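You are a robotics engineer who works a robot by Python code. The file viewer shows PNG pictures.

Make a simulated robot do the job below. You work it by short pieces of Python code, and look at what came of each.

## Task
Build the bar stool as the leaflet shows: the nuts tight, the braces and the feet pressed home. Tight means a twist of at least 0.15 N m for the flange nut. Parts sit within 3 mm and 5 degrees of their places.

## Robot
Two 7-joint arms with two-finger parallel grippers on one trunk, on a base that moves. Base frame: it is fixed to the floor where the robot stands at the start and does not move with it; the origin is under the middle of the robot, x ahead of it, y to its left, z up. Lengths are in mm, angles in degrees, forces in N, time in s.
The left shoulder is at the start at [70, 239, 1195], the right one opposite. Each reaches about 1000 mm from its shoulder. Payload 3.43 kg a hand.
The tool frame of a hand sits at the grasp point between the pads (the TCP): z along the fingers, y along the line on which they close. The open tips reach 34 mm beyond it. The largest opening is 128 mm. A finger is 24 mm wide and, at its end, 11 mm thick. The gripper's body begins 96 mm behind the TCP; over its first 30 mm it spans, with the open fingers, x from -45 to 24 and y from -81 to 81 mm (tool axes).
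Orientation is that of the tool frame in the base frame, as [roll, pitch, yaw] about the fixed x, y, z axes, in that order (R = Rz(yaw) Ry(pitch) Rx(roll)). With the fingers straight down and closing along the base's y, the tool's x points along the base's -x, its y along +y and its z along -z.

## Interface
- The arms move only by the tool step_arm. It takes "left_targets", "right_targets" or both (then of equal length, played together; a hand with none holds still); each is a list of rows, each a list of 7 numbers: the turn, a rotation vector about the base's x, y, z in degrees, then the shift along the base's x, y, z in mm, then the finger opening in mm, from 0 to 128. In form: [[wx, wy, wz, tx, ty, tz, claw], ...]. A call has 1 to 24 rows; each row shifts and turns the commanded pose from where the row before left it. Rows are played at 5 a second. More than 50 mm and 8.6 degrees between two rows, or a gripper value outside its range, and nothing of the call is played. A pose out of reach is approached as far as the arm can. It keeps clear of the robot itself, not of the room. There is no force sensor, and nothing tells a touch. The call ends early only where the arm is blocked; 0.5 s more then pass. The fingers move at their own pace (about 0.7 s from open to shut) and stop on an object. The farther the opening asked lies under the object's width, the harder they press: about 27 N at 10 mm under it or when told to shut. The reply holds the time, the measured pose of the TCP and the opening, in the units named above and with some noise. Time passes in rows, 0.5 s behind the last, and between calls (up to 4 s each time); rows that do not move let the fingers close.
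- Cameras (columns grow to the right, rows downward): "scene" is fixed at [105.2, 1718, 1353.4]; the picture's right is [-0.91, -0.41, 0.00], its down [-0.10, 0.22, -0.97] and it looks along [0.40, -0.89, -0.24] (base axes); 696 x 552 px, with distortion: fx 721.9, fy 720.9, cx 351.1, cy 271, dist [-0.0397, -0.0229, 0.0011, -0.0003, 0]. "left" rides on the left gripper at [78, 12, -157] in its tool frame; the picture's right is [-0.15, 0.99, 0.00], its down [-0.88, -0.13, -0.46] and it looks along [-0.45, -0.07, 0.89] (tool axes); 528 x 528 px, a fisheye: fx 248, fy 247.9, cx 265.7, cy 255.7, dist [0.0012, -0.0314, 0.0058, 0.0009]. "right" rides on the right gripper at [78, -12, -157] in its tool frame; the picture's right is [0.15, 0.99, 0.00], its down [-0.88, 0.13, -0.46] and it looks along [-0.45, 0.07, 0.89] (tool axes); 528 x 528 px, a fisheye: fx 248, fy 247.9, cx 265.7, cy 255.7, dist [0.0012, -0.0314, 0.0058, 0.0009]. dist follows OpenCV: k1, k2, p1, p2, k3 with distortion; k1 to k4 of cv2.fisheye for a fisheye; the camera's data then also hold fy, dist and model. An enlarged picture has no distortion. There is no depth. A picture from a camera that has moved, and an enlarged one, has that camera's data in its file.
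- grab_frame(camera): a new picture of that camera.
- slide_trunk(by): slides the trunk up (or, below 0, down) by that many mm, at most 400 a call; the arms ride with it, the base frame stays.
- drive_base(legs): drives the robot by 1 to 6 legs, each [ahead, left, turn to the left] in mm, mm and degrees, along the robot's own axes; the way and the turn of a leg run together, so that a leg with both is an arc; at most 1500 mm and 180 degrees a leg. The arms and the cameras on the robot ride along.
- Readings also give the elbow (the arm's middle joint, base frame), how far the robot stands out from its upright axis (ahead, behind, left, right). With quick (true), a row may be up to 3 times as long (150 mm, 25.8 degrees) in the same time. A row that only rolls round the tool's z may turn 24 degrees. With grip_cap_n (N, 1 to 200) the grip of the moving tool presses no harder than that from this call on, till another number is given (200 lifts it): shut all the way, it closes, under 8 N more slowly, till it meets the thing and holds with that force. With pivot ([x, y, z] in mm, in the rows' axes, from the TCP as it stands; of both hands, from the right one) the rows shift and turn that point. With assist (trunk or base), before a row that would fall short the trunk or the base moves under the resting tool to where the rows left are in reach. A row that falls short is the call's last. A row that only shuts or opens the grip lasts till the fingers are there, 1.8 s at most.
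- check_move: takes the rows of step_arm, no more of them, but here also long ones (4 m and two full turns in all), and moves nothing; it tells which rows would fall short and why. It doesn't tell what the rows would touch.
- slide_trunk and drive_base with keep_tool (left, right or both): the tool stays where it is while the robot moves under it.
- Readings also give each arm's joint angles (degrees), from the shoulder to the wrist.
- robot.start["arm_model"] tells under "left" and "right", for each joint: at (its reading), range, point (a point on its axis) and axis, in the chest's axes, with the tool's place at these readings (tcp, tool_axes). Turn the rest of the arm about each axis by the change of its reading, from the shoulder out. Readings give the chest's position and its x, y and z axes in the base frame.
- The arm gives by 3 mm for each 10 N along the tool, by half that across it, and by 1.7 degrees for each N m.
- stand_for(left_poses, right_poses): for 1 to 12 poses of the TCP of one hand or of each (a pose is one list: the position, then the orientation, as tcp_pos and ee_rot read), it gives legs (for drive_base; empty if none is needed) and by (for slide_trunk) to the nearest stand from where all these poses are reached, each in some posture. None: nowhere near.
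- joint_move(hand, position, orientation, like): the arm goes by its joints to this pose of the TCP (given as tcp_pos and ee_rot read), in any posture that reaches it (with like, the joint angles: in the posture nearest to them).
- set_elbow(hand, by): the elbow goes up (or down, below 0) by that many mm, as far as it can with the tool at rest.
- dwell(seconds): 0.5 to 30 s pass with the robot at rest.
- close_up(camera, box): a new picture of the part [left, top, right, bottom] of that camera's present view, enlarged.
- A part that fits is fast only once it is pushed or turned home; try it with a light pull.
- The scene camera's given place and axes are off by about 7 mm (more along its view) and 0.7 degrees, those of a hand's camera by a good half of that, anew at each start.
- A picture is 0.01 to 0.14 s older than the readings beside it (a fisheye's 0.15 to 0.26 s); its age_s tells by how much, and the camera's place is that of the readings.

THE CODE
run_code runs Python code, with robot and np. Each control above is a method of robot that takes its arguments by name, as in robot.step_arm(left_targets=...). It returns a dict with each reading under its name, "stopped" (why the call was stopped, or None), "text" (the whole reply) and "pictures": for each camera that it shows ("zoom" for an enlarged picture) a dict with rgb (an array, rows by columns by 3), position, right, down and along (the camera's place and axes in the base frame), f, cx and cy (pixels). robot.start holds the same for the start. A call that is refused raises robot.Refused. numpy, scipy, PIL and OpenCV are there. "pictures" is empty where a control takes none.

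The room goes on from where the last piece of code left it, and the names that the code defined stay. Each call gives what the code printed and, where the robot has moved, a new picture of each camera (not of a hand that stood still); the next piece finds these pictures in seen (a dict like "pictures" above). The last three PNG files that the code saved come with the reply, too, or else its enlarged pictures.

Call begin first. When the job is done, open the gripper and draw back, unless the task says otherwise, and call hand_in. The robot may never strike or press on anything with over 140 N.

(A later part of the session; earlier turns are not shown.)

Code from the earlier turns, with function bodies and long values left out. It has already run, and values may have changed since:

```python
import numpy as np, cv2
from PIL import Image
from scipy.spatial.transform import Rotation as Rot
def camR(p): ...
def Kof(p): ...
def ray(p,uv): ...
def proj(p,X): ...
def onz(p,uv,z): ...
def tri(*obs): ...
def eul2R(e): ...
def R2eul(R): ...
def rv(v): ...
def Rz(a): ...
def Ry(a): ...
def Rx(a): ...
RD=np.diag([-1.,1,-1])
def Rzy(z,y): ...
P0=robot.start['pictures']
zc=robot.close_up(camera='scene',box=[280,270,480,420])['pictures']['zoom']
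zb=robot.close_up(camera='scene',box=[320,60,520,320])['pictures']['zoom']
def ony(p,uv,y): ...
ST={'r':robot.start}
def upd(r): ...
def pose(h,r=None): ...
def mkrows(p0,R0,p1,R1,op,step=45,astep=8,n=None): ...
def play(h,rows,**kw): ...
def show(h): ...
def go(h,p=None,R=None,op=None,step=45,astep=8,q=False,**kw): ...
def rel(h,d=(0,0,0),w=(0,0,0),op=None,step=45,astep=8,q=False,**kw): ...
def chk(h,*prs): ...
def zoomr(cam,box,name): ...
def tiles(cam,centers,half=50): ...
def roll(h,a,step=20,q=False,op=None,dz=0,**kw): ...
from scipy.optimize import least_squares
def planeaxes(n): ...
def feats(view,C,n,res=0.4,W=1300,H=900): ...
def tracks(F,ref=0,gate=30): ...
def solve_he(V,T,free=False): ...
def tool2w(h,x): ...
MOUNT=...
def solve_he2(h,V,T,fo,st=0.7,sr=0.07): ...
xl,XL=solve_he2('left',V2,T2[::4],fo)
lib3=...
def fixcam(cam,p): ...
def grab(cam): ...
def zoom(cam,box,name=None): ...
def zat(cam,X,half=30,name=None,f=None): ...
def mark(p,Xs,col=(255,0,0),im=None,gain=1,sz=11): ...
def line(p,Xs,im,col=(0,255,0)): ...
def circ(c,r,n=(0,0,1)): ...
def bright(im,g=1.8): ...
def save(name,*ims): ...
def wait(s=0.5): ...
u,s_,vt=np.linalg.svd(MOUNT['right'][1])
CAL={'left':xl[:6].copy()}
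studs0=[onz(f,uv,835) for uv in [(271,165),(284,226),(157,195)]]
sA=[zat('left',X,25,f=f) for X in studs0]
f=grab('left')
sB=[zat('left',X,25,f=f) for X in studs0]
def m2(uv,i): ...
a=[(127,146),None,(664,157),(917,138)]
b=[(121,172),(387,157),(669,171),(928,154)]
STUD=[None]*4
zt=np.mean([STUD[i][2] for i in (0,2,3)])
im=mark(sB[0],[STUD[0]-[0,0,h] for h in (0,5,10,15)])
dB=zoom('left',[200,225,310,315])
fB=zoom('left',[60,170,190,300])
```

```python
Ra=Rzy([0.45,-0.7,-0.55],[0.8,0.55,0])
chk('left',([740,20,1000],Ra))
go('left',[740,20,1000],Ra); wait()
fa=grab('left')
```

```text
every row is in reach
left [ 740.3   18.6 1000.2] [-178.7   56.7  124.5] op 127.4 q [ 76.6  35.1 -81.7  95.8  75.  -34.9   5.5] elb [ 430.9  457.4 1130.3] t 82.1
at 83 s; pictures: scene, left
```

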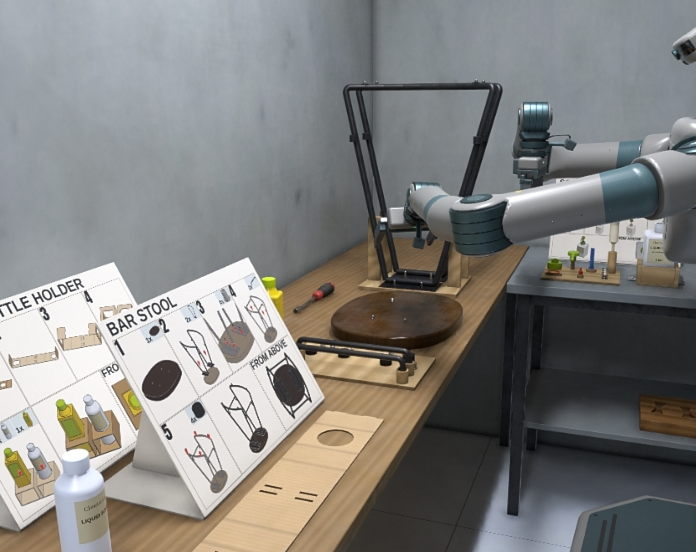

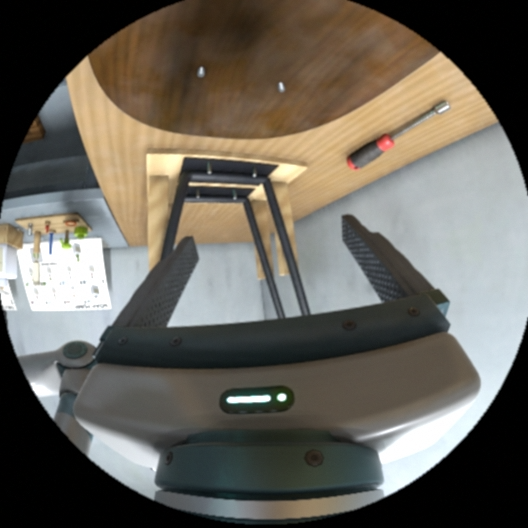

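```python
pa=zoom('left',[170,135,280,225]); da=zoom('left',[340,80,460,180])
save('a.png',bright(pa['rgb']),da)
Rb=Rzy([0.45,-0.85,0.0],[0.85,0.45,0])
chk('left',([700,60,1420],Rb))
go('left',[700,60,1420],Rb); wait(); fb=grab('left')
```

```text
every row is in reach
left [ 699.5   61.4 1422.2] [-179.9   89.7  117.9] op 127.4 q [ 92.5  40.1 -58.1  97.3 101.3 -33.1  -3.9] elb [ 414.3  495.3 1238. ] t 85.6
at 86 s; pictures: scene, left, a.png
```

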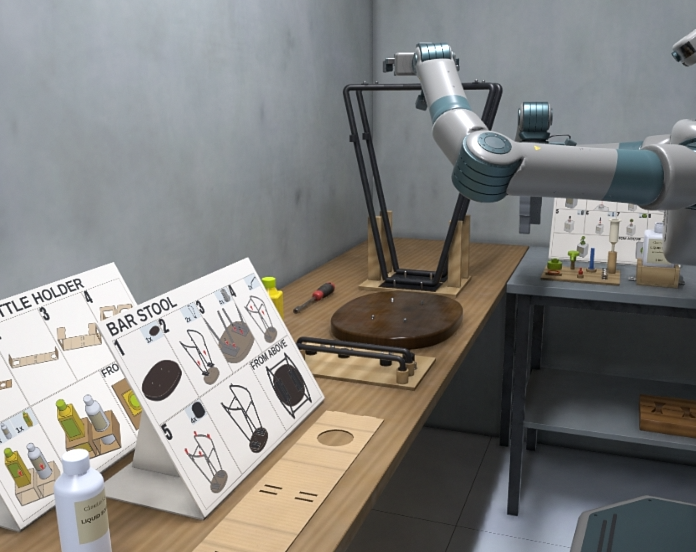

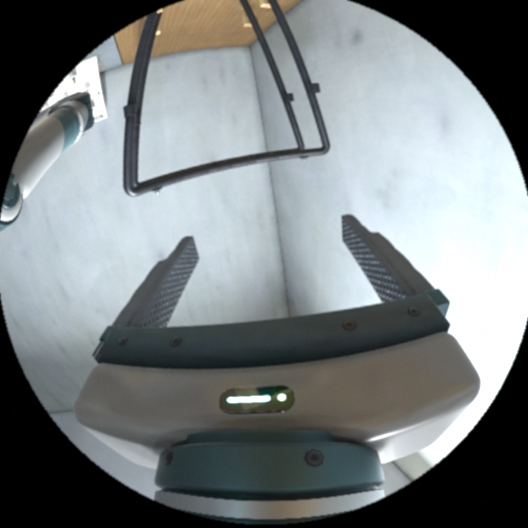

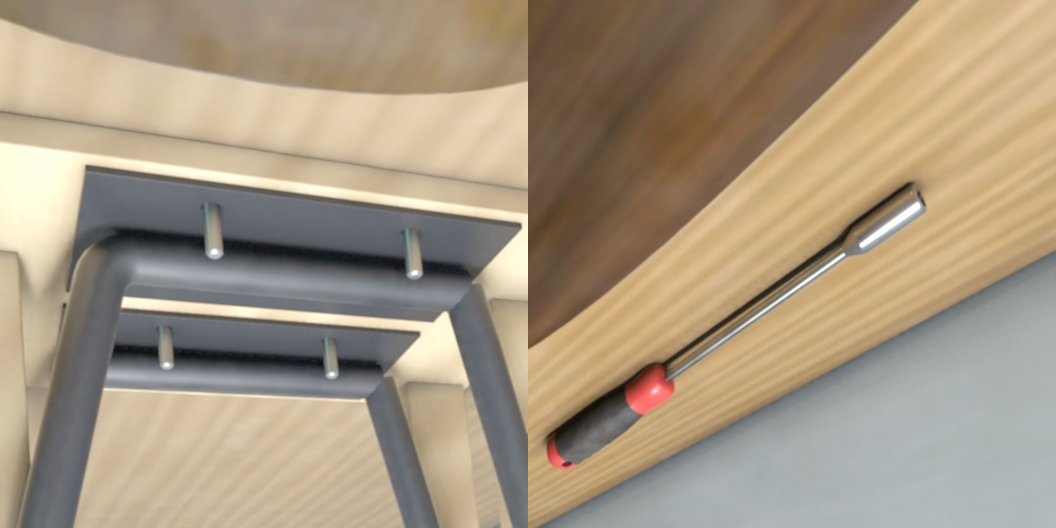

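```python
ub1=zoom('left',[100,90,220,210]); ub2=zoom('left',[255,70,355,170]); save('a.png',bright(ub1['rgb']),bright(ub2['rgb']))
chk('right',([340,-200,1060],RD))
go('right',[390,-120,1063],RD)
go('right',[340,-200,1060],RD)
```

```text
right hand would fall short: row 1 (row 1: joint 4 at its end (1 is at the shoulder); short by 40.0 mm and 0.0 degrees; the last pose is in reach with the trunk moved by -100.0 mm; with assist the robot looks for a place from which the rows are in reach)
right [ 387.7 -118.4 1061.5] [-179.9   -0.1 -179.9] op 127.9 q [ 94.7  32.9 -74.2 137.2 -73.8  99.4 -73.8] elb [ 444.4 -447.7 1236.5] t 88.0
right [ 357.9 -170.8 1061.7] [-179.9   -0.1 -179.9] op 127.9 q [ 94.4  41.  -71.4 144.1 -70.5  99.7 -74.7] elb [ 412.2 -495.7 1232.5] t 89.7
at 90 s; pictures: scene, right, a.png
```

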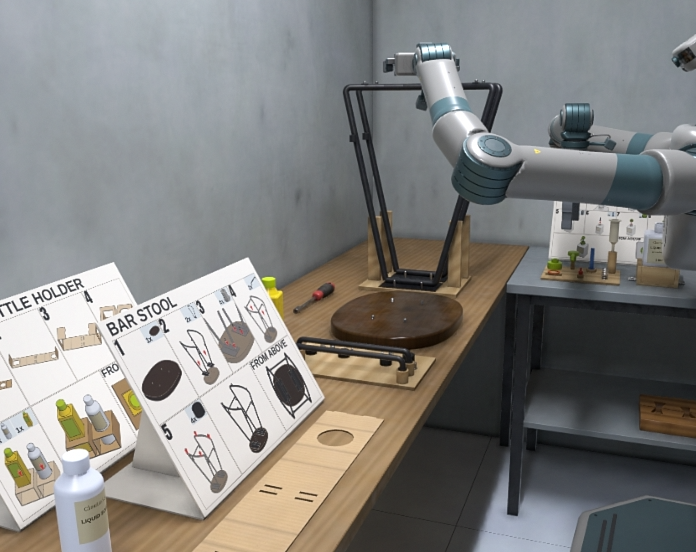

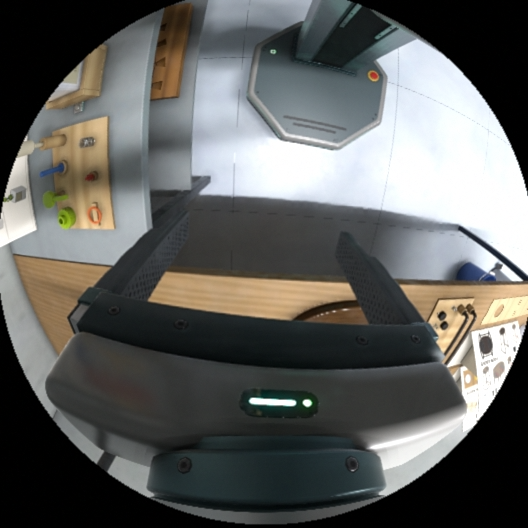

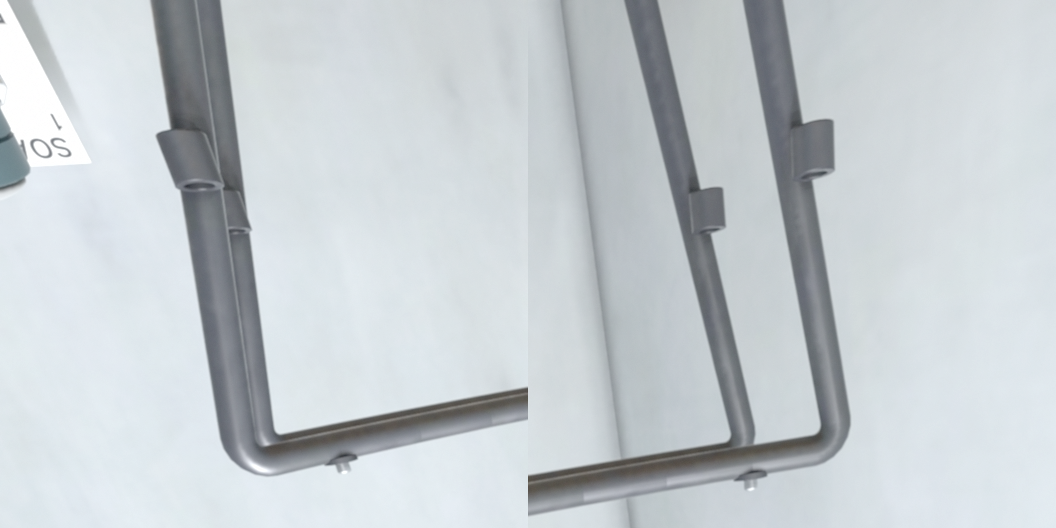

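```python
upd(robot.slide_trunk(by=200)); show('left'); show('right')
Rc=Rzy([0.4,-0.5,-0.75],[0.78,0.62,0])
chk('left',([780,-130,1530],Rc))
go('left',[780,-130,1530],Rc); wait(); fc=grab('left')
```

```text
left [ 700.8   57.2 1620.5] [-177.2   89.7  120.5] op 127.4 q [ 93.2  39.8 -58.   96.7 101.6 -33.6  -3.7] elb [ 415.7  495.  1436.3] t 93.0
right [ 359.2 -170.9 1260.5] [-179.9   -0.1 -179.9] op 127.9 q [ 94.3  41.  -71.9 144.4 -71.   99.4 -74.5] elb [ 411.2 -497.5 1435.3] t 93.0
every row is in reach
left [ 778.3 -128.1 1532. ] [179.5  40.8 128.1] op 127.4 q [112.7   1.3 -77.8  49.2  99.  -73.    0.6] elb [ 462.7  215.9 1572.9] t 95.9
at 96 s; pictures: scene, right, left
```

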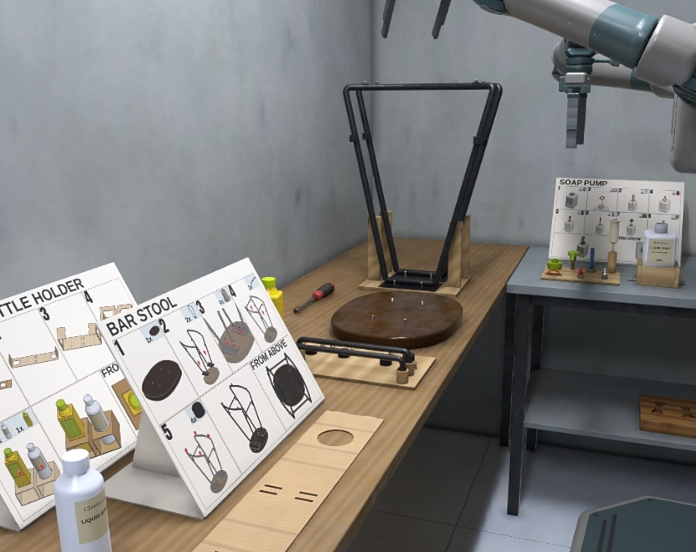

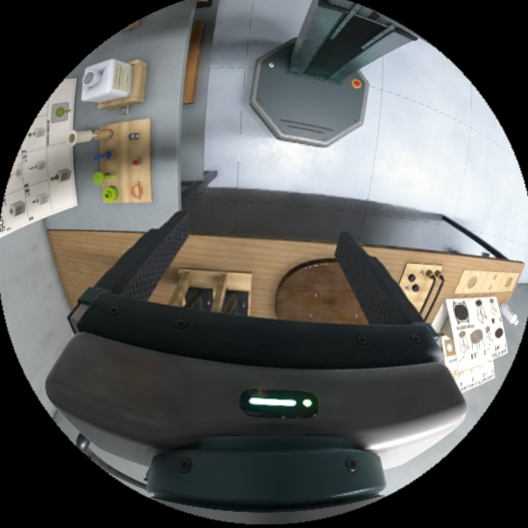

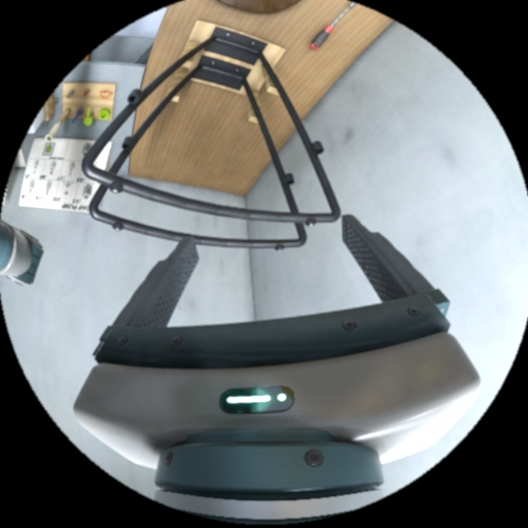

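```python
uc1=zoom('left',[70,130,180,240]); uc2=zoom('left',[255,135,365,255]); uc3=zoom('left',[185,10,290,100]); uc4=zoom('left',[100,70,170,160])
save('a.png',bright(uc1['rgb'],1.4),bright(uc2['rgb'],1.4)); save('b.png',bright(uc3['rgb'],1.4),bright(uc4['rgb'],1.4))
```

```text
at 96 s; pictures: a.png, b.png
```

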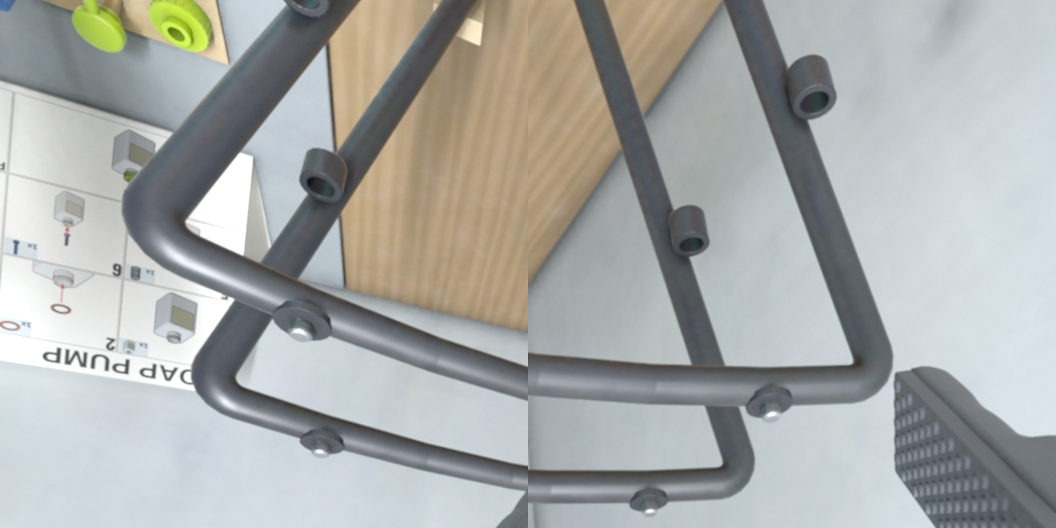

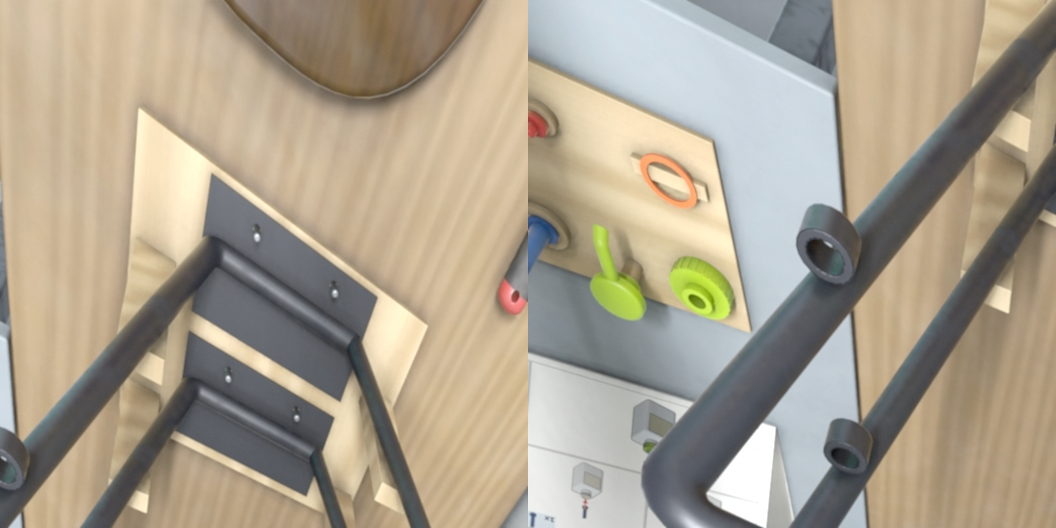

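```python
K={}
def T_(n,*o):
    X,e=tri(*o); K[n]=X; print(n,X,e); return X
T_('A_pinN',(ub1,(344,469)),(uc1,(300,333)))
T_('A_pinF',(ub2,(752-528,488)),(uc2,(771-528,415)))
T_('A_sockN',(ub1,(200,185)),(uc4,(826-528,257)))
T_('A_sockF',(ub2,(814-528,174)),(uc2,(814-528,101)))
T_('B_sockF',(ub2,(709-528,229)),(uc2,(691-528,244)))
T_('B_sockN',(ub1,(237,231)),(uc1,(322,187)))
print(onz(uc1,(321,451),K['A_pinN'][2]),onz(uc2,(650-528,510),K['A_pinN'][2]))
T_('rackpinA1',(pa,(214,252)),(uc3,(257,238)))
T_('rackpinA2',(pa,(416,273)),(uc3,(335,294)))
T_('rackpinB1',(pa,(167,365)),(uc3,(228,380)))
T_('rackpinB2',(pa,(332,375)),(uc3,(297,418)))
T_('plA1',(pa,(86,167)),(uc3,(212,174)))
T_('plA2',(pa,(521,224)),(uc3,(377,296)))
T_('plA3',(pa,(433,321)),(uc3,(341,402)))
T_('plB2',(pa,(419,332)),(uc3,(334,418)))
for uv in [(188,303),(307,495),(176,432),(189,332),(139,108),(427,325)]: print(onz(uc3,uv,K['plA1'][2]))
T_('drv_tip',(dB,(1015-528,247)),(da,(921-528,198)))
T_('drv_neck',(dB,(774-528,277)),(da,(667-528,377)))
T_('drv_hole',(dB,(605-528,317)),(da,(568-528,463)))
```

```text
A_pinN [ 646.63 -281.4  1393.18] [0.1 0.1]
A_pinF [ 968.66 -258.22 1394.3 ] [0.35 0.35]
A_sockN [ 626.06 -229.01 1244.16] [0.23 0.23]
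A_sockF [ 982.66 -204.38 1244.41] [0.07 0.07]
B_sockF [ 990.86 -314.84 1243.74] [0.16 0.16]
B_sockN [ 634.49 -338.05 1244.69] [0.26 0.26]
[ 654.62 -389.55 1393.18] [ 976.66 -368.06 1393.18]
rackpinA1 [ 761.88 -178.19  832.95] [0.73 0.73]
rackpinA2 [ 841.92 -172.78  832.92] [0.56 0.56]
rackpinB1 [ 769.58 -288.69  832.74] [0.59 0.59]
rackpinB2 [ 848.99 -281.79  833.64] [0.99 0.99]
plA1 [ 716.85 -168.61  813.57] [0.74 0.74]
plA2 [ 884.36 -156.67  813.68] [0.65 0.65]
plA3 [ 891.86 -250.02  814.5 ] [1.37 1.37]
plB2 [ 892.59 -267.79  812.65] [0.91 0.91]
[ 718.91 -258.08  813.57]
[ 900.08 -357.92  813.57]
[ 733.04 -372.49  813.57]
[ 725.03 -278.75  813.57]
[ 657.05 -166.92  813.57]
[ 943.68 -146.95  813.57]
drv_tip [973.24 136.43 823.89] [1.02 1.02]
drv_neck [991.75  14.01 820.01] [0.02 0.02]
drv_hole [1001.14  -78.45  832.13] [0.29 0.29]
at 96 s; pictures: none, as the robot has not moved
```

```python
def FR(o,yaw,R=None):
    R=Rz(yaw) if R is None else R
    return lambda x: np.array(o,float)+np.array(x,float)@R.T
# frame-local: origin between holes on plate top
def topbar(n=21):
    u=np.linspace(-205,205,n); return np.c_[u,-122+ (u/161.4)**2*27.7,np.full(n,560.)]
FM=dict(plate=np.array([[-84,13,0],[84,13,0],[84,-81,0],[-84,-81,0],[-84,13,0.]]),
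        tube=np.vstack([[[-70,-21,10.]],[[-212,-72,560]],topbar(),[[212,-72,560]],[[70,-21,10]],[[-70,-21,10]]]),
        pts=np.array([[-40,0,0],[40,0,0],[-178.6,-41.2,430.7],[178.6,-41.2,430.7],[-161.4,-94.3,580],[161.4,-94.3,580]]))
def drawframe(p,F,im):
    for k in ('plate','tube'):
        P=F(FM[k]); P=np.vstack([np.linspace(P[i],P[i+1],12) for i in range(len(P)-1)]); line(p,P,im)
    return mark(p,F(FM['pts']),im=im)
FA=FR([801.9,-175.5,813.6],4.0); FB=FR([809.5,-285.2,813.6],4.0)
uc5=zoom('left',[140,160,300,280])
save('a.png',*[drawframe(p,FA,bright(p['rgb'],1.4)) for p in (uc1,uc2,uc5)])
save('b.png',*[drawframe(p,FA,bright(p['rgb'],1.4)) for p in (uc3,pa,ub2)])
FTR={}
ims=[]
for op in [120,20]:
    rel('right',op=op); wait(0.7); f=grab('right'); o=ST['r']['right_opening']
    for s in [-1,1]:
        z=zat('right',tool2w('right',[0,s*o/2,28]),30,f=f); FTR[op,s]=(z,o); ims.append(bright(z['rgb'],1.5))
Image.fromarray(np.vstack([np.hstack(ims[:2]),np.hstack(ims[2:])])).save('c.png')
```

```text
right [ 360.  -171.  1262.9] [-180.    -0.2 -179.9] op 120.4 q [ 94.2  40.7 -71.9 144.3 -71.1  99.4 -74.3] elb [ 416.  -493.7 1433.8] t 97.8
right [ 358.3 -171.4 1262. ] [ 179.9   -0.3 -179.9] op 19.9 q [ 94.1  41.  -71.8 144.3 -70.9  99.3 -74.5] elb [ 412.5 -493.9 1434. ] t 99.5
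at 100 s; pictures: scene, right, a.png, b.png, c.png
```

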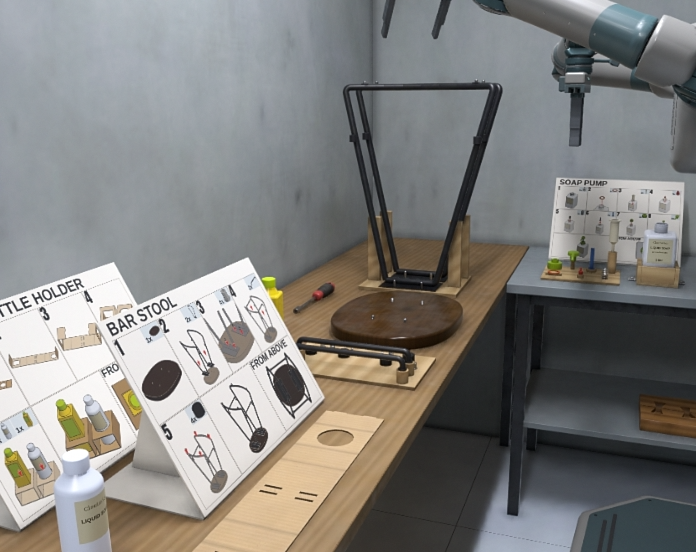

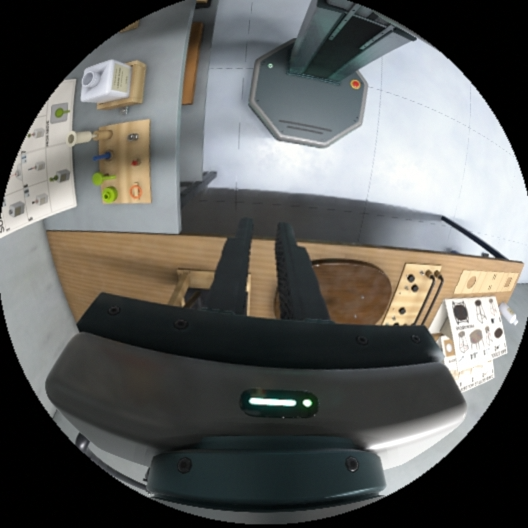

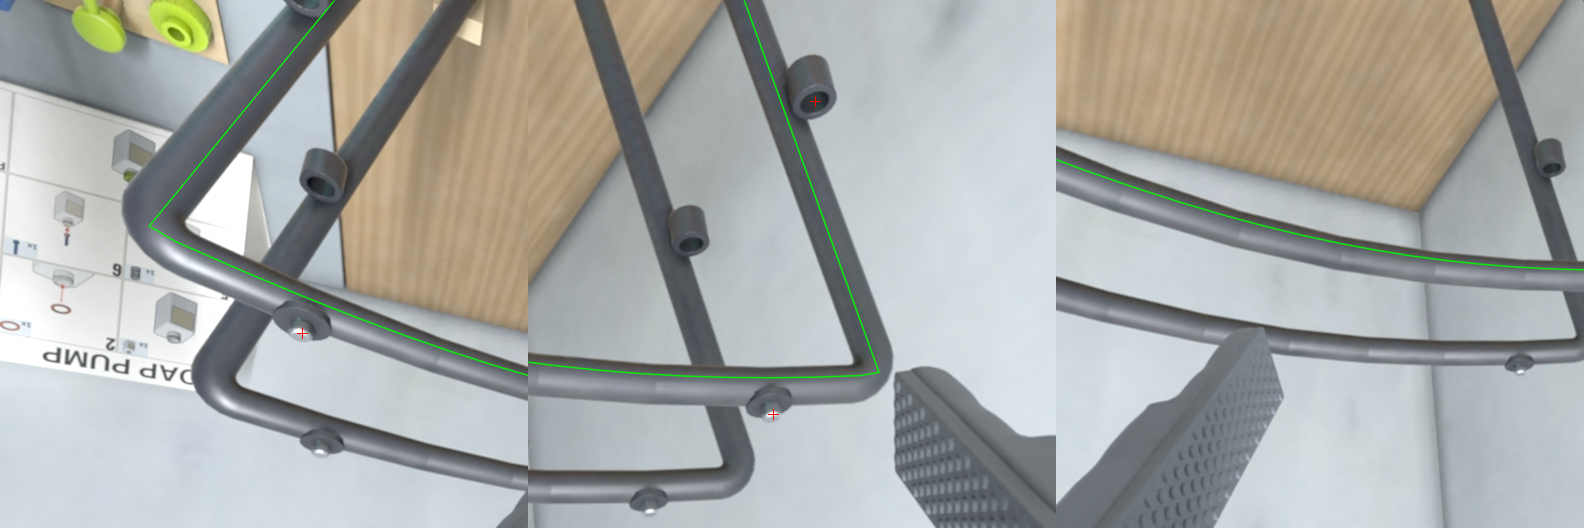

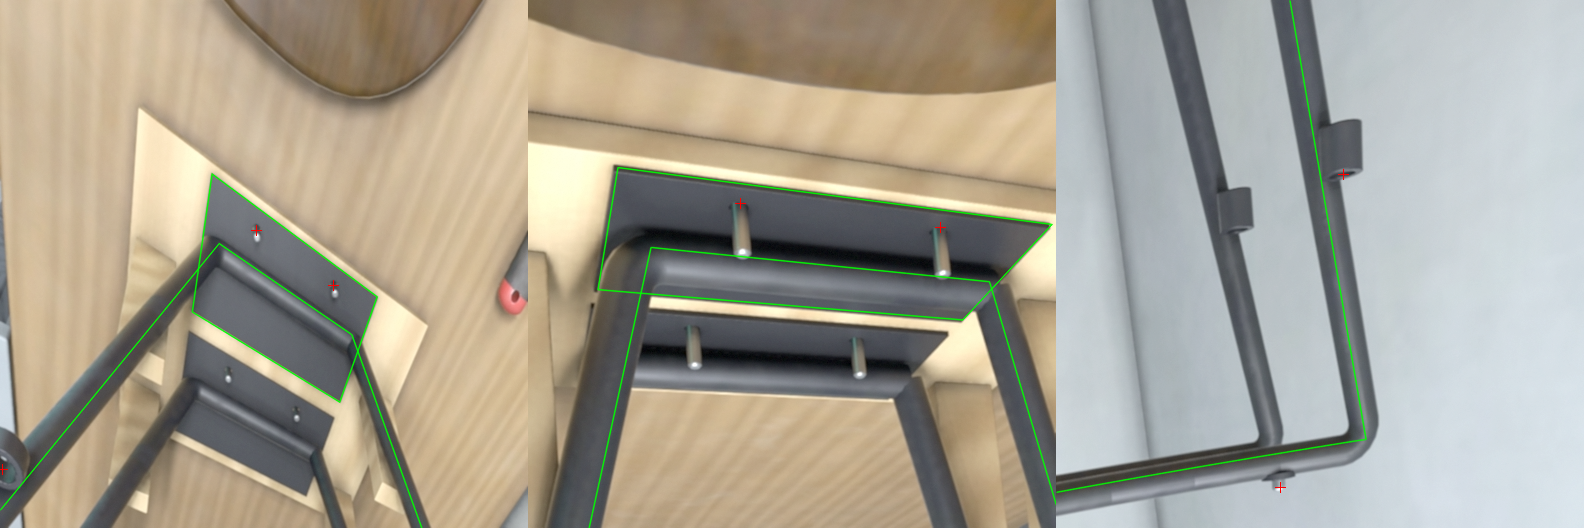

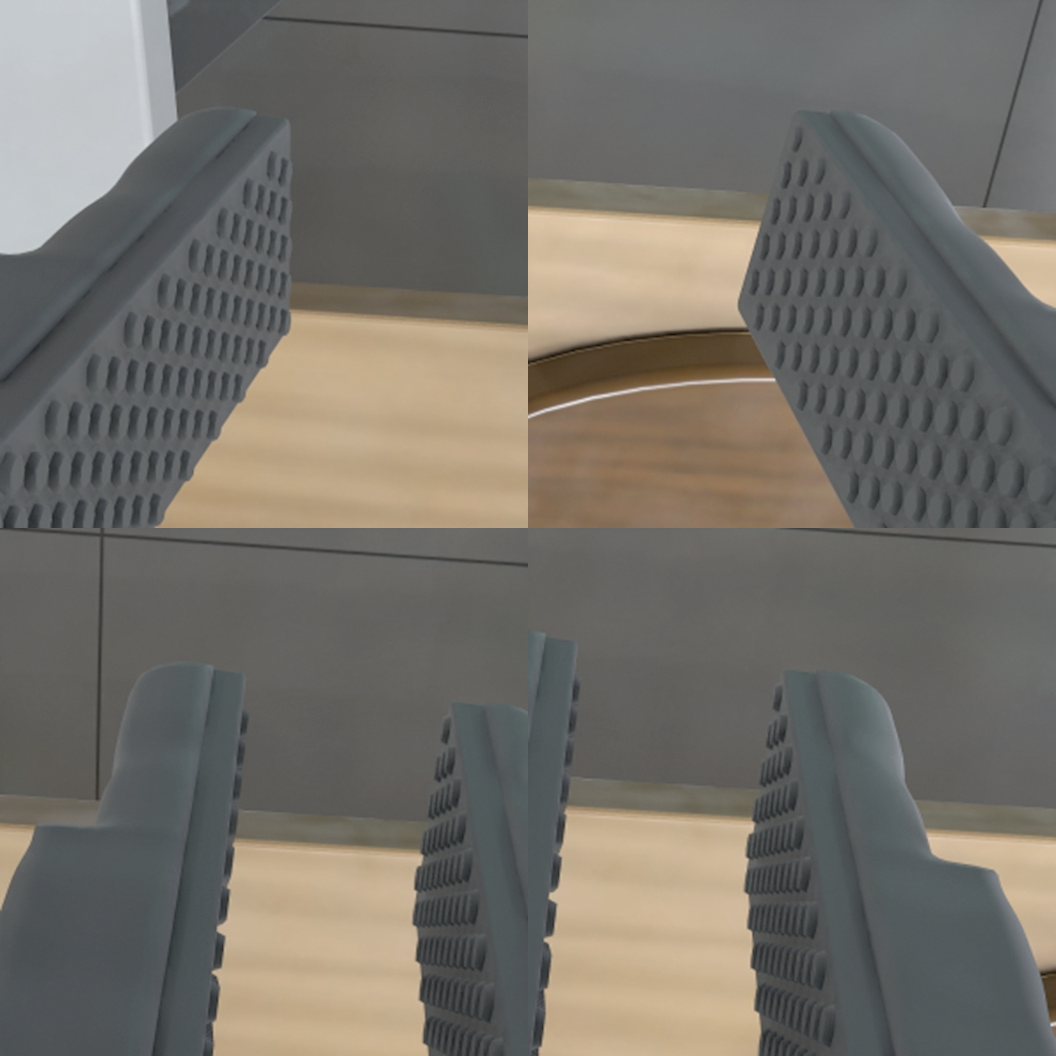

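```python
def topbar(n=21):
    u=np.linspace(-205,205,n); return np.c_[u,-124+ (u/161.4)**2*29.7,np.full(n,563.)]
FM['tube']=np.vstack([[[-76,-24,10.]],[[-213,-72,563]],topbar(),[[213,-72,563]],[[76,-24,10]],[[-76,-24,10]]])
go('left',[600,330,1450],Rzy([0.45,-0.3,-0.8],[0.5,0.85,0]))
Rr=Rzy([0.55,0.1,-0.83],[0,1,0])
chk('right',([560,20,1080],Rr))
go('right',[450,-50,1180],Rr,op=128)
go('right',[560,20,1080],Rr); wait()
f=grab('right'); KP=STUD+[K['rackpinA1'],K['rackpinA2']]
zr1=[zat('right',X,25,f=f) for X in KP]
save('a.png',*[mark(p,X)[132:396,132:396] for p,X in zip(zr1,KP)])
print([proj(p,X)-132 for p,X in zip(zr1,KP)])
```

```text
left [ 601.9  330.8 1446.2] [-177.8   34.2  149.6] op 127.4 q [113.2  64.1 -80.6 107.6 101.9 -81.8  16.7] elb [ 265.7  608.9 1488.4] t 103.3
every row is in reach
right [ 367.8 -161.6 1257. ] [179.7   1.7 179.9] op 127.6 q [ 93.5  39.9 -72.3 144.3 -74.1  99.5 -74. ] elb [ 418.2 -491.5 1429.1] t 105.0
right [ 560.2   18.6 1080.5] [ 174.    33.7 -179.9] op 127.6 q [  75.4   18.2  -95.2  121.  -141.3   90.6  -78.1] elb [ 473.8 -343.2 1294.3] t 107.8
[array([116.96, 153.11]), array([120.34, 143.  ]), array([130.86, 146.78]), array([133.6, 139.6]), array([158.9 , 149.92]), array([152.08, 144.31])]
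at 108 s; pictures: scene, right, left, a.png
```

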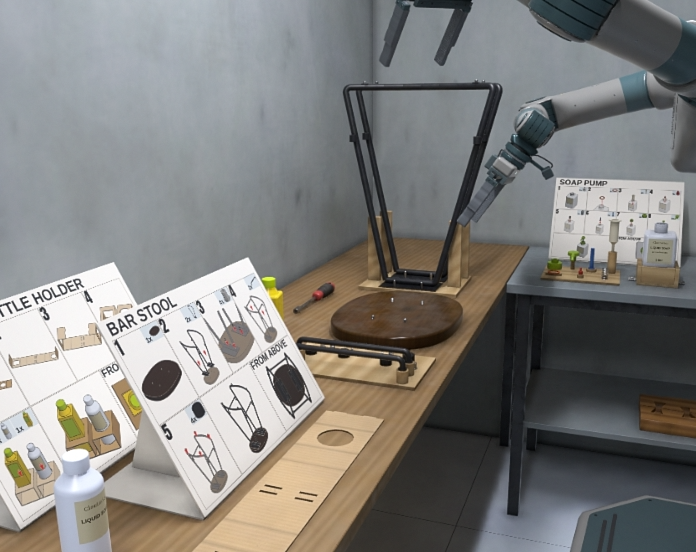

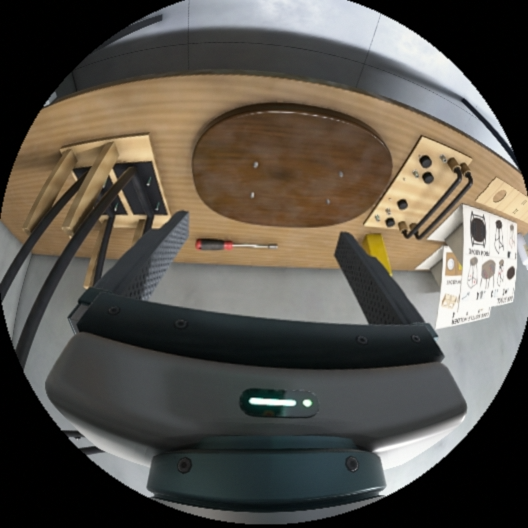

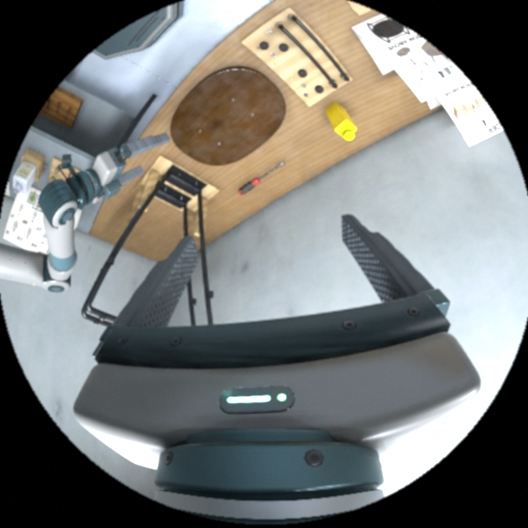

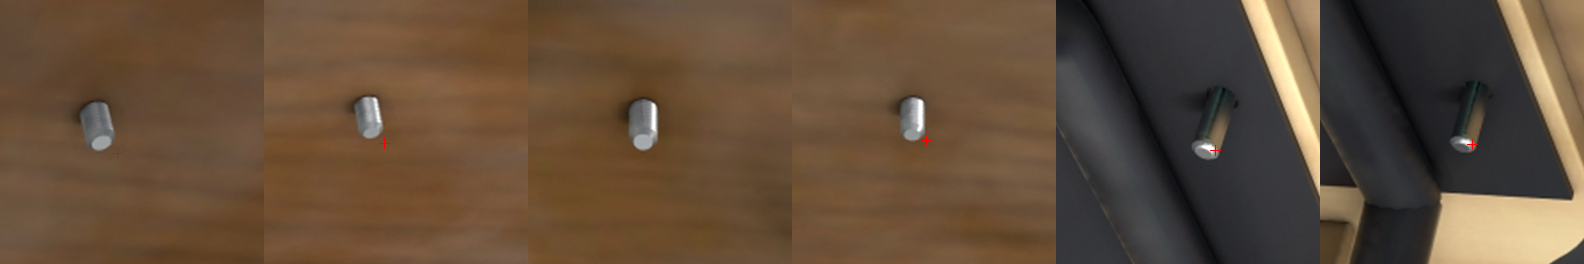

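```python
STD=set(robot.start.keys())
def upd(r):
    if 'left_tcp_pos' in r: ST['r']=r
    if r.get('stopped'): print('STOPPED:',r['stopped'])
    for l in r['text'].split('\n'):
        if l.split(':')[0] not in STD and 'joints allow' not in l and l.strip(): print('>>',l)
    return r
fr=[]
for k,uv,side in [((120,-1),(290,120),1),((120,-1),(290,328),-1),((120,1),(271,111),1),((120,1),(210,307),-1),((20,-1),(245,146),1),((20,1),(256,142),1)]:
    z,o=FTR[k]; fr.append((camR(z)@ray(z,uv),k[1],o,side))
ob=[(101,143),(372,132),(642,142),(912,135),(1205,152),(1462,146)]
KO=[[(zr1[i],m2(ob[i],i),KP[i]) for i in range(6)]]
def solve_r(KO,fo,h='right'):
    c0,Rm=MOUNT[h]
    def res(x):
        dR=rv(x[:3]); out=[]
        for v,O in enumerate(KO):
            e=x[6+6*v:12+6*v]
            for p,uv,X in O:
                R=camR(p); d=rv(e[:3])@R.T@dR@R@ray(p,uv); P=X-(p['position']+R.T@x[3:6]+e[3:]); out+=list((P-d*(P@d))/0.6)
            out+=list(e/[.07,.07,.07,.8,.8,.8])
        c=c0+Rm@x[3:6]
        for dc,s,op,side in fo:
            dd=Rm@dR@dc; P=np.array([side*11.6,s*(op/2+0.89),34])-c; out+=list((P-dd*(P@dd))/0.2)
        return np.array(out)
    s=least_squares(res,np.zeros(6+6*len(KO))); print(s.x,np.sqrt(np.diag(np.linalg.inv(s.jac.T@s.jac)))[:6]); print(s.fun); return s.x
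xr=solve_r(KO,fr); CAL['right']=xr[:6]
# scene camera from known points
sp=[(zc,(434,182),STUD[0]),(zc,(322,171),STUD[1]),(zc,(494,121),STUD[2]),(zc,(390,111),STUD[3]),(zb,(466,42),K['A_pinN']),(zb,(232,45),K['A_pinF']),(zb,(205,160),K['A_sockF']),(zc,(491,55),K['rackpinA1']),(zc,(397,48),K['rackpinA2'])]
def res(x):
    out=[]
    for p,uv,X in sp:
        R=camR(p); d=R.T@rv(x[:3])@R@ray(p,uv); P=X-(p['position']+R.T@x[3:6]); out+=list((P-d*(P@d))/0.7)
    return np.r_[out,x[3:]/8]
s=least_squares(res,np.zeros(6)); print(s.x,s.fun); CAL['scene']=s.x
```

```text
[-0.02  0.11  0.44  0.65  1.57 -1.54  0.02  0.   -0.    0.05  0.41 -0.1 ] [0.2  0.16 0.08 0.61 0.72 0.34]
[ 0.05 -0.34 -0.16  0.53 -0.34  0.36 -0.19  0.64 -0.09 -0.18  0.62 -0.11 -0.13 -0.29  0.01 -0.04  0.09 -0.09  0.35  0.02 -0.    0.06  0.51 -0.12 -0.44 -0.02
 -0.16  0.63 -0.59  0.14  0.02 -0.82  0.31  0.7   0.74  0.05 -0.65 -0.13 -0.22 -0.26  0.7  -0.17]
[ -0.05  -0.48   0.51 -10.63  -8.89   9.58] [ 0.42  0.14  0.04  0.42  0.04  0.39 -0.08 -0.07  0.15 -0.    0.07 -0.22  0.68  0.17 -0.71  2.16  0.91 -0.96 -2.59 -1.32  2.5  -0.27  0.17 -0.95 -0.57 -0.17
 -0.19 -1.33 -1.11  1.2 ]
at 108 s; pictures: none, as the robot has not moved
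```

```python
lib4=r'''
AM=robot.start['arm_model']
def chest(r=None):
    r=r or ST['r']; A=np.array(r['chest axes'],float).T; u,s,vt=np.linalg.svd(A); return np.array(r['chest position'],float),u@vt
def fk(h,q,ch=None):
    m=AM[h]; R=np.eye(3); t=np.zeros(3); pts=[]
    for i in range(7):
        p=np.array(m['point'][i]); a=np.array(m['axis'][i]); a=a/np.linalg.norm(a); pts.append(R@p+t)
        Ri=rv(a*(q[i]-m['at'][i])); t=R@(p-Ri@p)+t; R=R@Ri
    tcp=R@np.array(m['tcp'])+t; Rt=R@np.array(m['tool_axes']).T
    cp,cR=ch or chest()
    return np.array(pts)@cR.T+cp, cR@tcp+cp, cR@Rt
def ik(h,p,R,q0=None,ch=None,elb=None,w=0.02):
    q0=np.array(ST['r'][h+'_joint angles'] if q0 is None else q0,float); rg=np.array(AM[h]['range'])
    def res(q):
        pts,t,Rt=fk(h,q,ch); o=[t-p,Rot.from_matrix(Rt@R.T).as_rotvec(degrees=True)*3,(q-q0)*w]
        if elb is not None: o.append([(pts[3][2]-elb)*0.2])
        return np.concatenate(o)
    s=least_squares(res,np.clip(q0,rg[:,0]+.01,rg[:,1]-.01),bounds=(rg[:,0],rg[:,1]))
    return s.x,np.linalg.norm(s.fun[:6]),fk(h,s.x,ch)[0]
def segd(P,Q):
    # min distance between two polylines (sampled)
    def S(A): A=np.array(A,float); return np.vstack([np.linspace(A[i],A[i+1],max(2,int(np.linalg.norm(A[i+1]-A[i])/5)+1)) for i in range(len(A)-1)])
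    from scipy.spatial.distance import cdist
    return cdist(S(P),S(Q)).min()
'''
open('lib4.py','w').write(lib4); exec(lib4)
for h in ['left','right']:
    pts,t,Rt=fk(h,ST['r'][h+'_joint angles']); print(pts,t,pose(h)[0],ST['r'][h+'_elbow'])
    print(np.linalg.norm(pts[3]-pts[1]),np.linalg.norm(pts[5]-pts[3]),np.linalg.norm(t-pts[5]))
S=grab('scene'); f=grab('right')
print('side table',onz(S,(507,281),800),onz(S,(690,300),800),onz(S,(512,513),0))
print('table edge',onz(f,(265,75),800),onz(f,(100,88),800),onz(f,(420,110),800),'back',onz(f,(265,268),800))
print('bottle',tri((f,(372,236)),(grab('left'),(335,108))), onz(S,(270,278),960))
p=fixcam('right',P0['right']); print('base',[onz(p,uv,200) for uv in [(222,85),(252,118),(305,125),(355,95),(362,50)]])
```

```text
[[  70.9   163.8  1401.21]
 [  70.84  240.   1401.27]
 [ 122.41  355.64 1423.34]
 [ 267.41  611.3  1491.1 ]
 [ 351.29  560.97 1546.83]
 [ 486.86  403.78 1643.12]
 [ 512.61  386.49 1597.69]] [ 597.11  329.76 1448.02] [ 601.5  331.9 1445.1] [264.9, 608.5, 1492.3]
429.615596960926 338.12619584433446 236.00492254336962
[[  70.9  -162.7  1401.2 ]
 [  70.9  -238.9  1401.21]
 [ 188.95 -279.2  1370.45]
 [ 473.54 -342.6  1293.19]
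 [ 479.08 -230.79 1281.53]
 [ 426.07   -8.11 1276.94]
 [ 456.57   -2.26 1231.54]] [ 557.04   16.96 1082.21] [ 560.9   17.7 1080.9] [473.8, -343.2, 1294.3]
429.5816549009199 338.2335748351288 236.00449128823442
side table [ 566.74 -408.49  800.  ] [  54.65 -393.78  800.  ] [ 520.34 -434.81    0.  ]
table edge [535.44  16.25 800.  ] [ 554.11 -253.43  800.  ] [510.86 285.05 800.  ] back [1159.21  127.72  800.  ]
bottle (array([916.43, 405.03, 793.25]), array([0.29, 0.29])) [931.17 368.58 960.  ]
base [array([ 150.9 , -262.31,  200.  ]), array([ 282.67, -123.03,  200.  ]), array([278.1 ,  89.63, 200.  ]), array([ 94.51, 275.97, 200.  ]), array([-141.45,  282.  ,  200.  ])]
at 108 s; pictures: none, as the robot has not moved
```

```python
go('right',[470,0,1250],RD)
upd(robot.slide_trunk(by=55)); print(ST['r']['trunk travel left (down, up)'])
chk('right',([480,-50,1500],RD),([600,-320,1500],RD))
go('right',[480,-50,1500],RD)
```

```text
right [ 468.2    5.3 1249.2] [-179.8    0.3  179.9] op 127.6 q [ 94.3  16.5 -80.7 115.9 -82.1  97.9 -79.7] elb [ 486.  -329.6 1439.4] t 110.1
[-934.0, 6.0]
every row is in reach
right [ 480.2  -50.3 1501.6] [-179.9   -0.3 -179.7] op 127.6 q [118.   22.7 -80.2 103.7 -59.2 102.5 -93.5] elb [ 425.8 -373.2 1652.2] t 114.1
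at 114 s; pictures: scene, right, left
```

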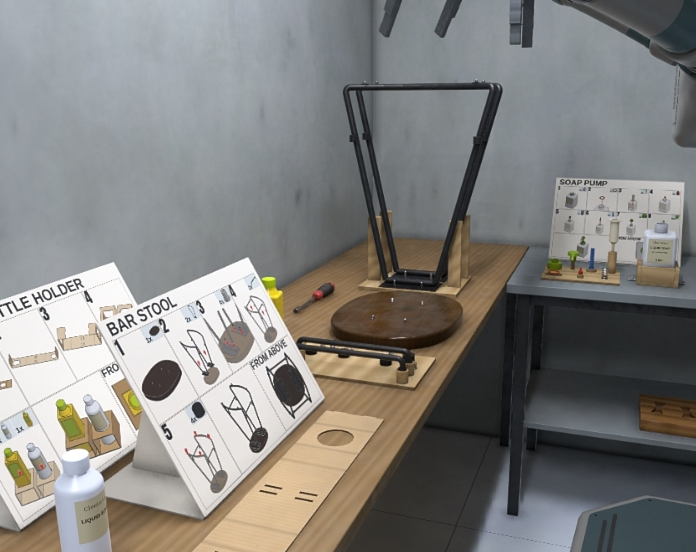

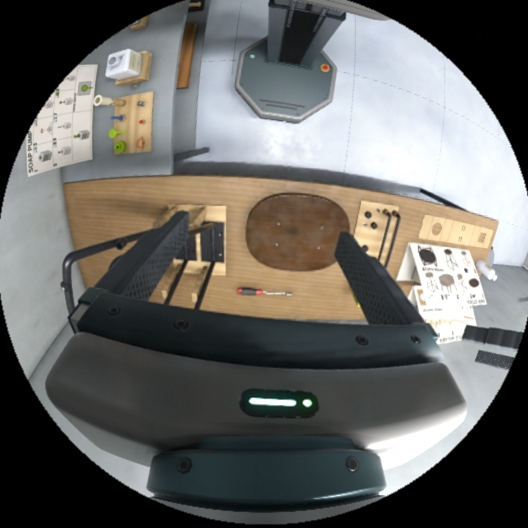

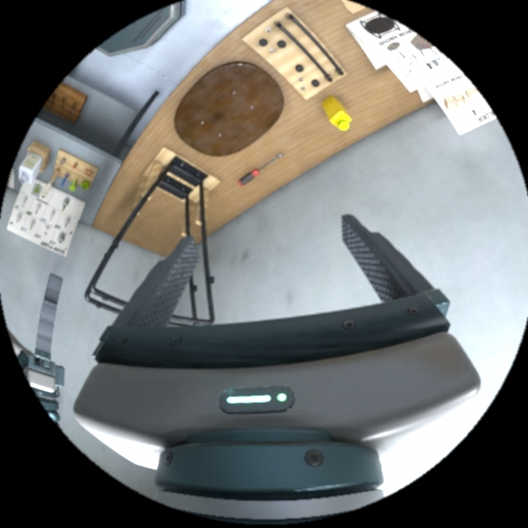

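```python
r=upd(robot.drive_base(legs=[[170,40,0]])); print(r['robot x, y, heading']); show('left'); show('right')
gA=FA([0,-124,563]); print(gA)
RgA=Rz(4)@RD
chk('right',(gA+[0,0,100],RgA),(gA+[0,0,10],RgA))
go('right',gA+[0,0,100],RgA,op=60); wait()
f=grab('right'); z1=zoom('right',[170,90,370,310]); save('a.png',drawframe(z1,FA,bright(z1['rgb'],1.4)))
```

```text
[168.0, 37.5, -0.0]
left [ 766.1  371.5 1501.1] [-177.9   34.1  149.8] op 127.4 q [113.8  64.  -81.  107.6 102.1 -81.9  16.8] elb [ 433.1  650.9 1546.5] t 116.7
right [ 645.1  -11.3 1501.7] [ 180.    -0.3 -179.6] op 127.6 q [118.   22.8 -80.1 103.7 -59.2 102.6 -93.7] elb [ 595.3 -336.5 1648. ] t 116.7
[ 810.55 -299.2  1376.6 ]
every row is in reach
right [ 813.3 -296.5 1477.6] [ 180.    -0.2 -175.9] op 59.9 q [ 118.2   42.9  -95.7   78.6  -72.2  107.2 -146.8] elb [ 536.2 -466.  1605.4] t 119.8
at 120 s; pictures: scene, right, left, a.png
```

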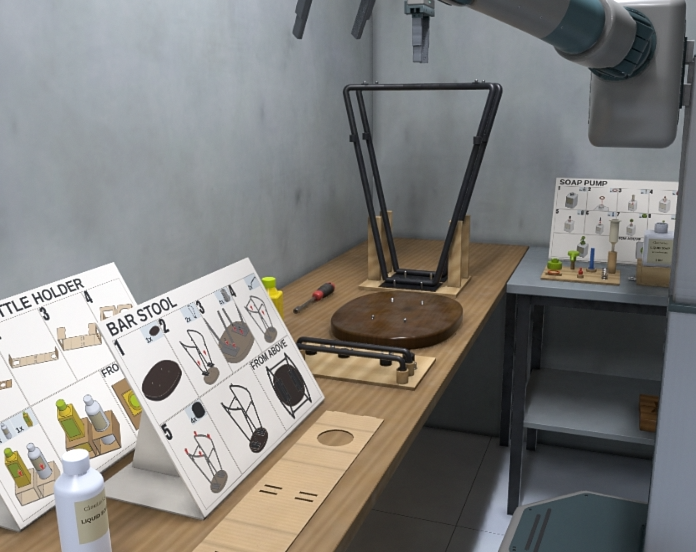

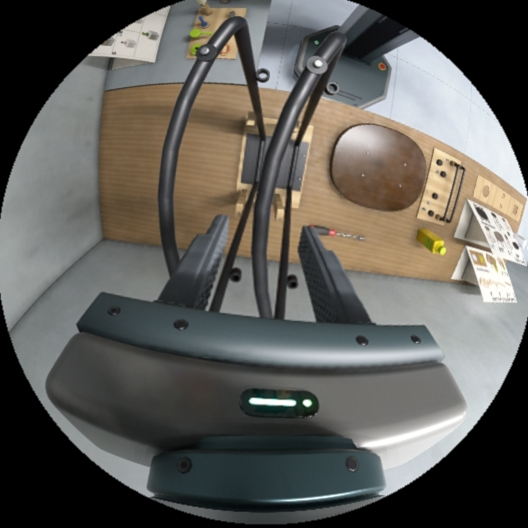

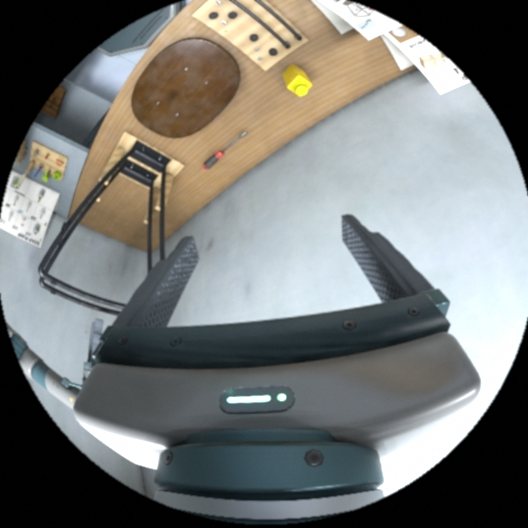

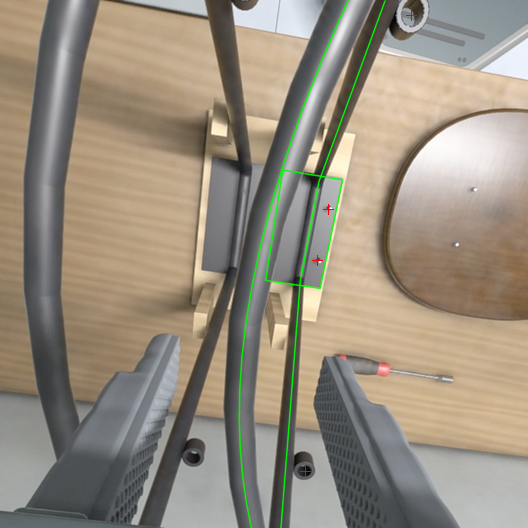

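```python
Ro=Rzy([0.6,-0.55,-0.58],[0.55,0.6,0])
chk('left',([680,-10,950],Ro))
go('left',[680,60,1100],Ro); go('left',[680,-10,950],Ro)
gA=FA([0,-123,563])
go('right',gA+[0,0,50],RgA); go('right',gA+[0,0,10],RgA); go('right',gA+[0,0,10],RgA); wait()
z1=zoom('right',[190,170,340,320]); o1=zat('left',FA([0,-20,0]),55)
save('a.png',drawframe(z1,FA,bright(z1['rgb'],1.4)),drawframe(o1,FA,bright(o1['rgb'],1.4)))
```

```text
every row is in reach
left [ 681.5   62.3 1099.7] [-179.8   54.1  137.7] op 127.4 q [ 58.   39.6 -94.4 132.5   6.8 -59.2  66.4] elb [ 532.8  533.1 1262.9] t 124.1
left [677.8 -12.5 951.3] [179.5  54.9 137.4] op 127.4 q [ 44.   27.2 -96.6 110.7 -10.4 -50.9  70.6] elb [ 511.5  448.1 1162.8] t 125.6
right [ 811.8 -300.6 1425.1] [ 179.9   -0.2 -175.9] op 59.9 q [ 114.2   45.6  -96.2   84.3  -74.2  102.6 -144.6] elb [ 533.9 -480.4 1580.4] t 127.3
right [ 812.1 -297.1 1386. ] [-179.8    0.5 -176.4] op 59.9 q [ 112.    46.8  -98.2   88.   -75.9   98.1 -142.5] elb [ 534.7 -487.2 1567.3] t 128.2
right [ 808.7 -297.6 1385. ] [ 179.8   -0.2 -176. ] op 59.9 q [ 111.9   47.   -98.1   87.9  -75.3   98.5 -143.1] elb [ 530.8 -490.4 1569.3] t 128.9
at 129 s; pictures: scene, right, left, a.png
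```

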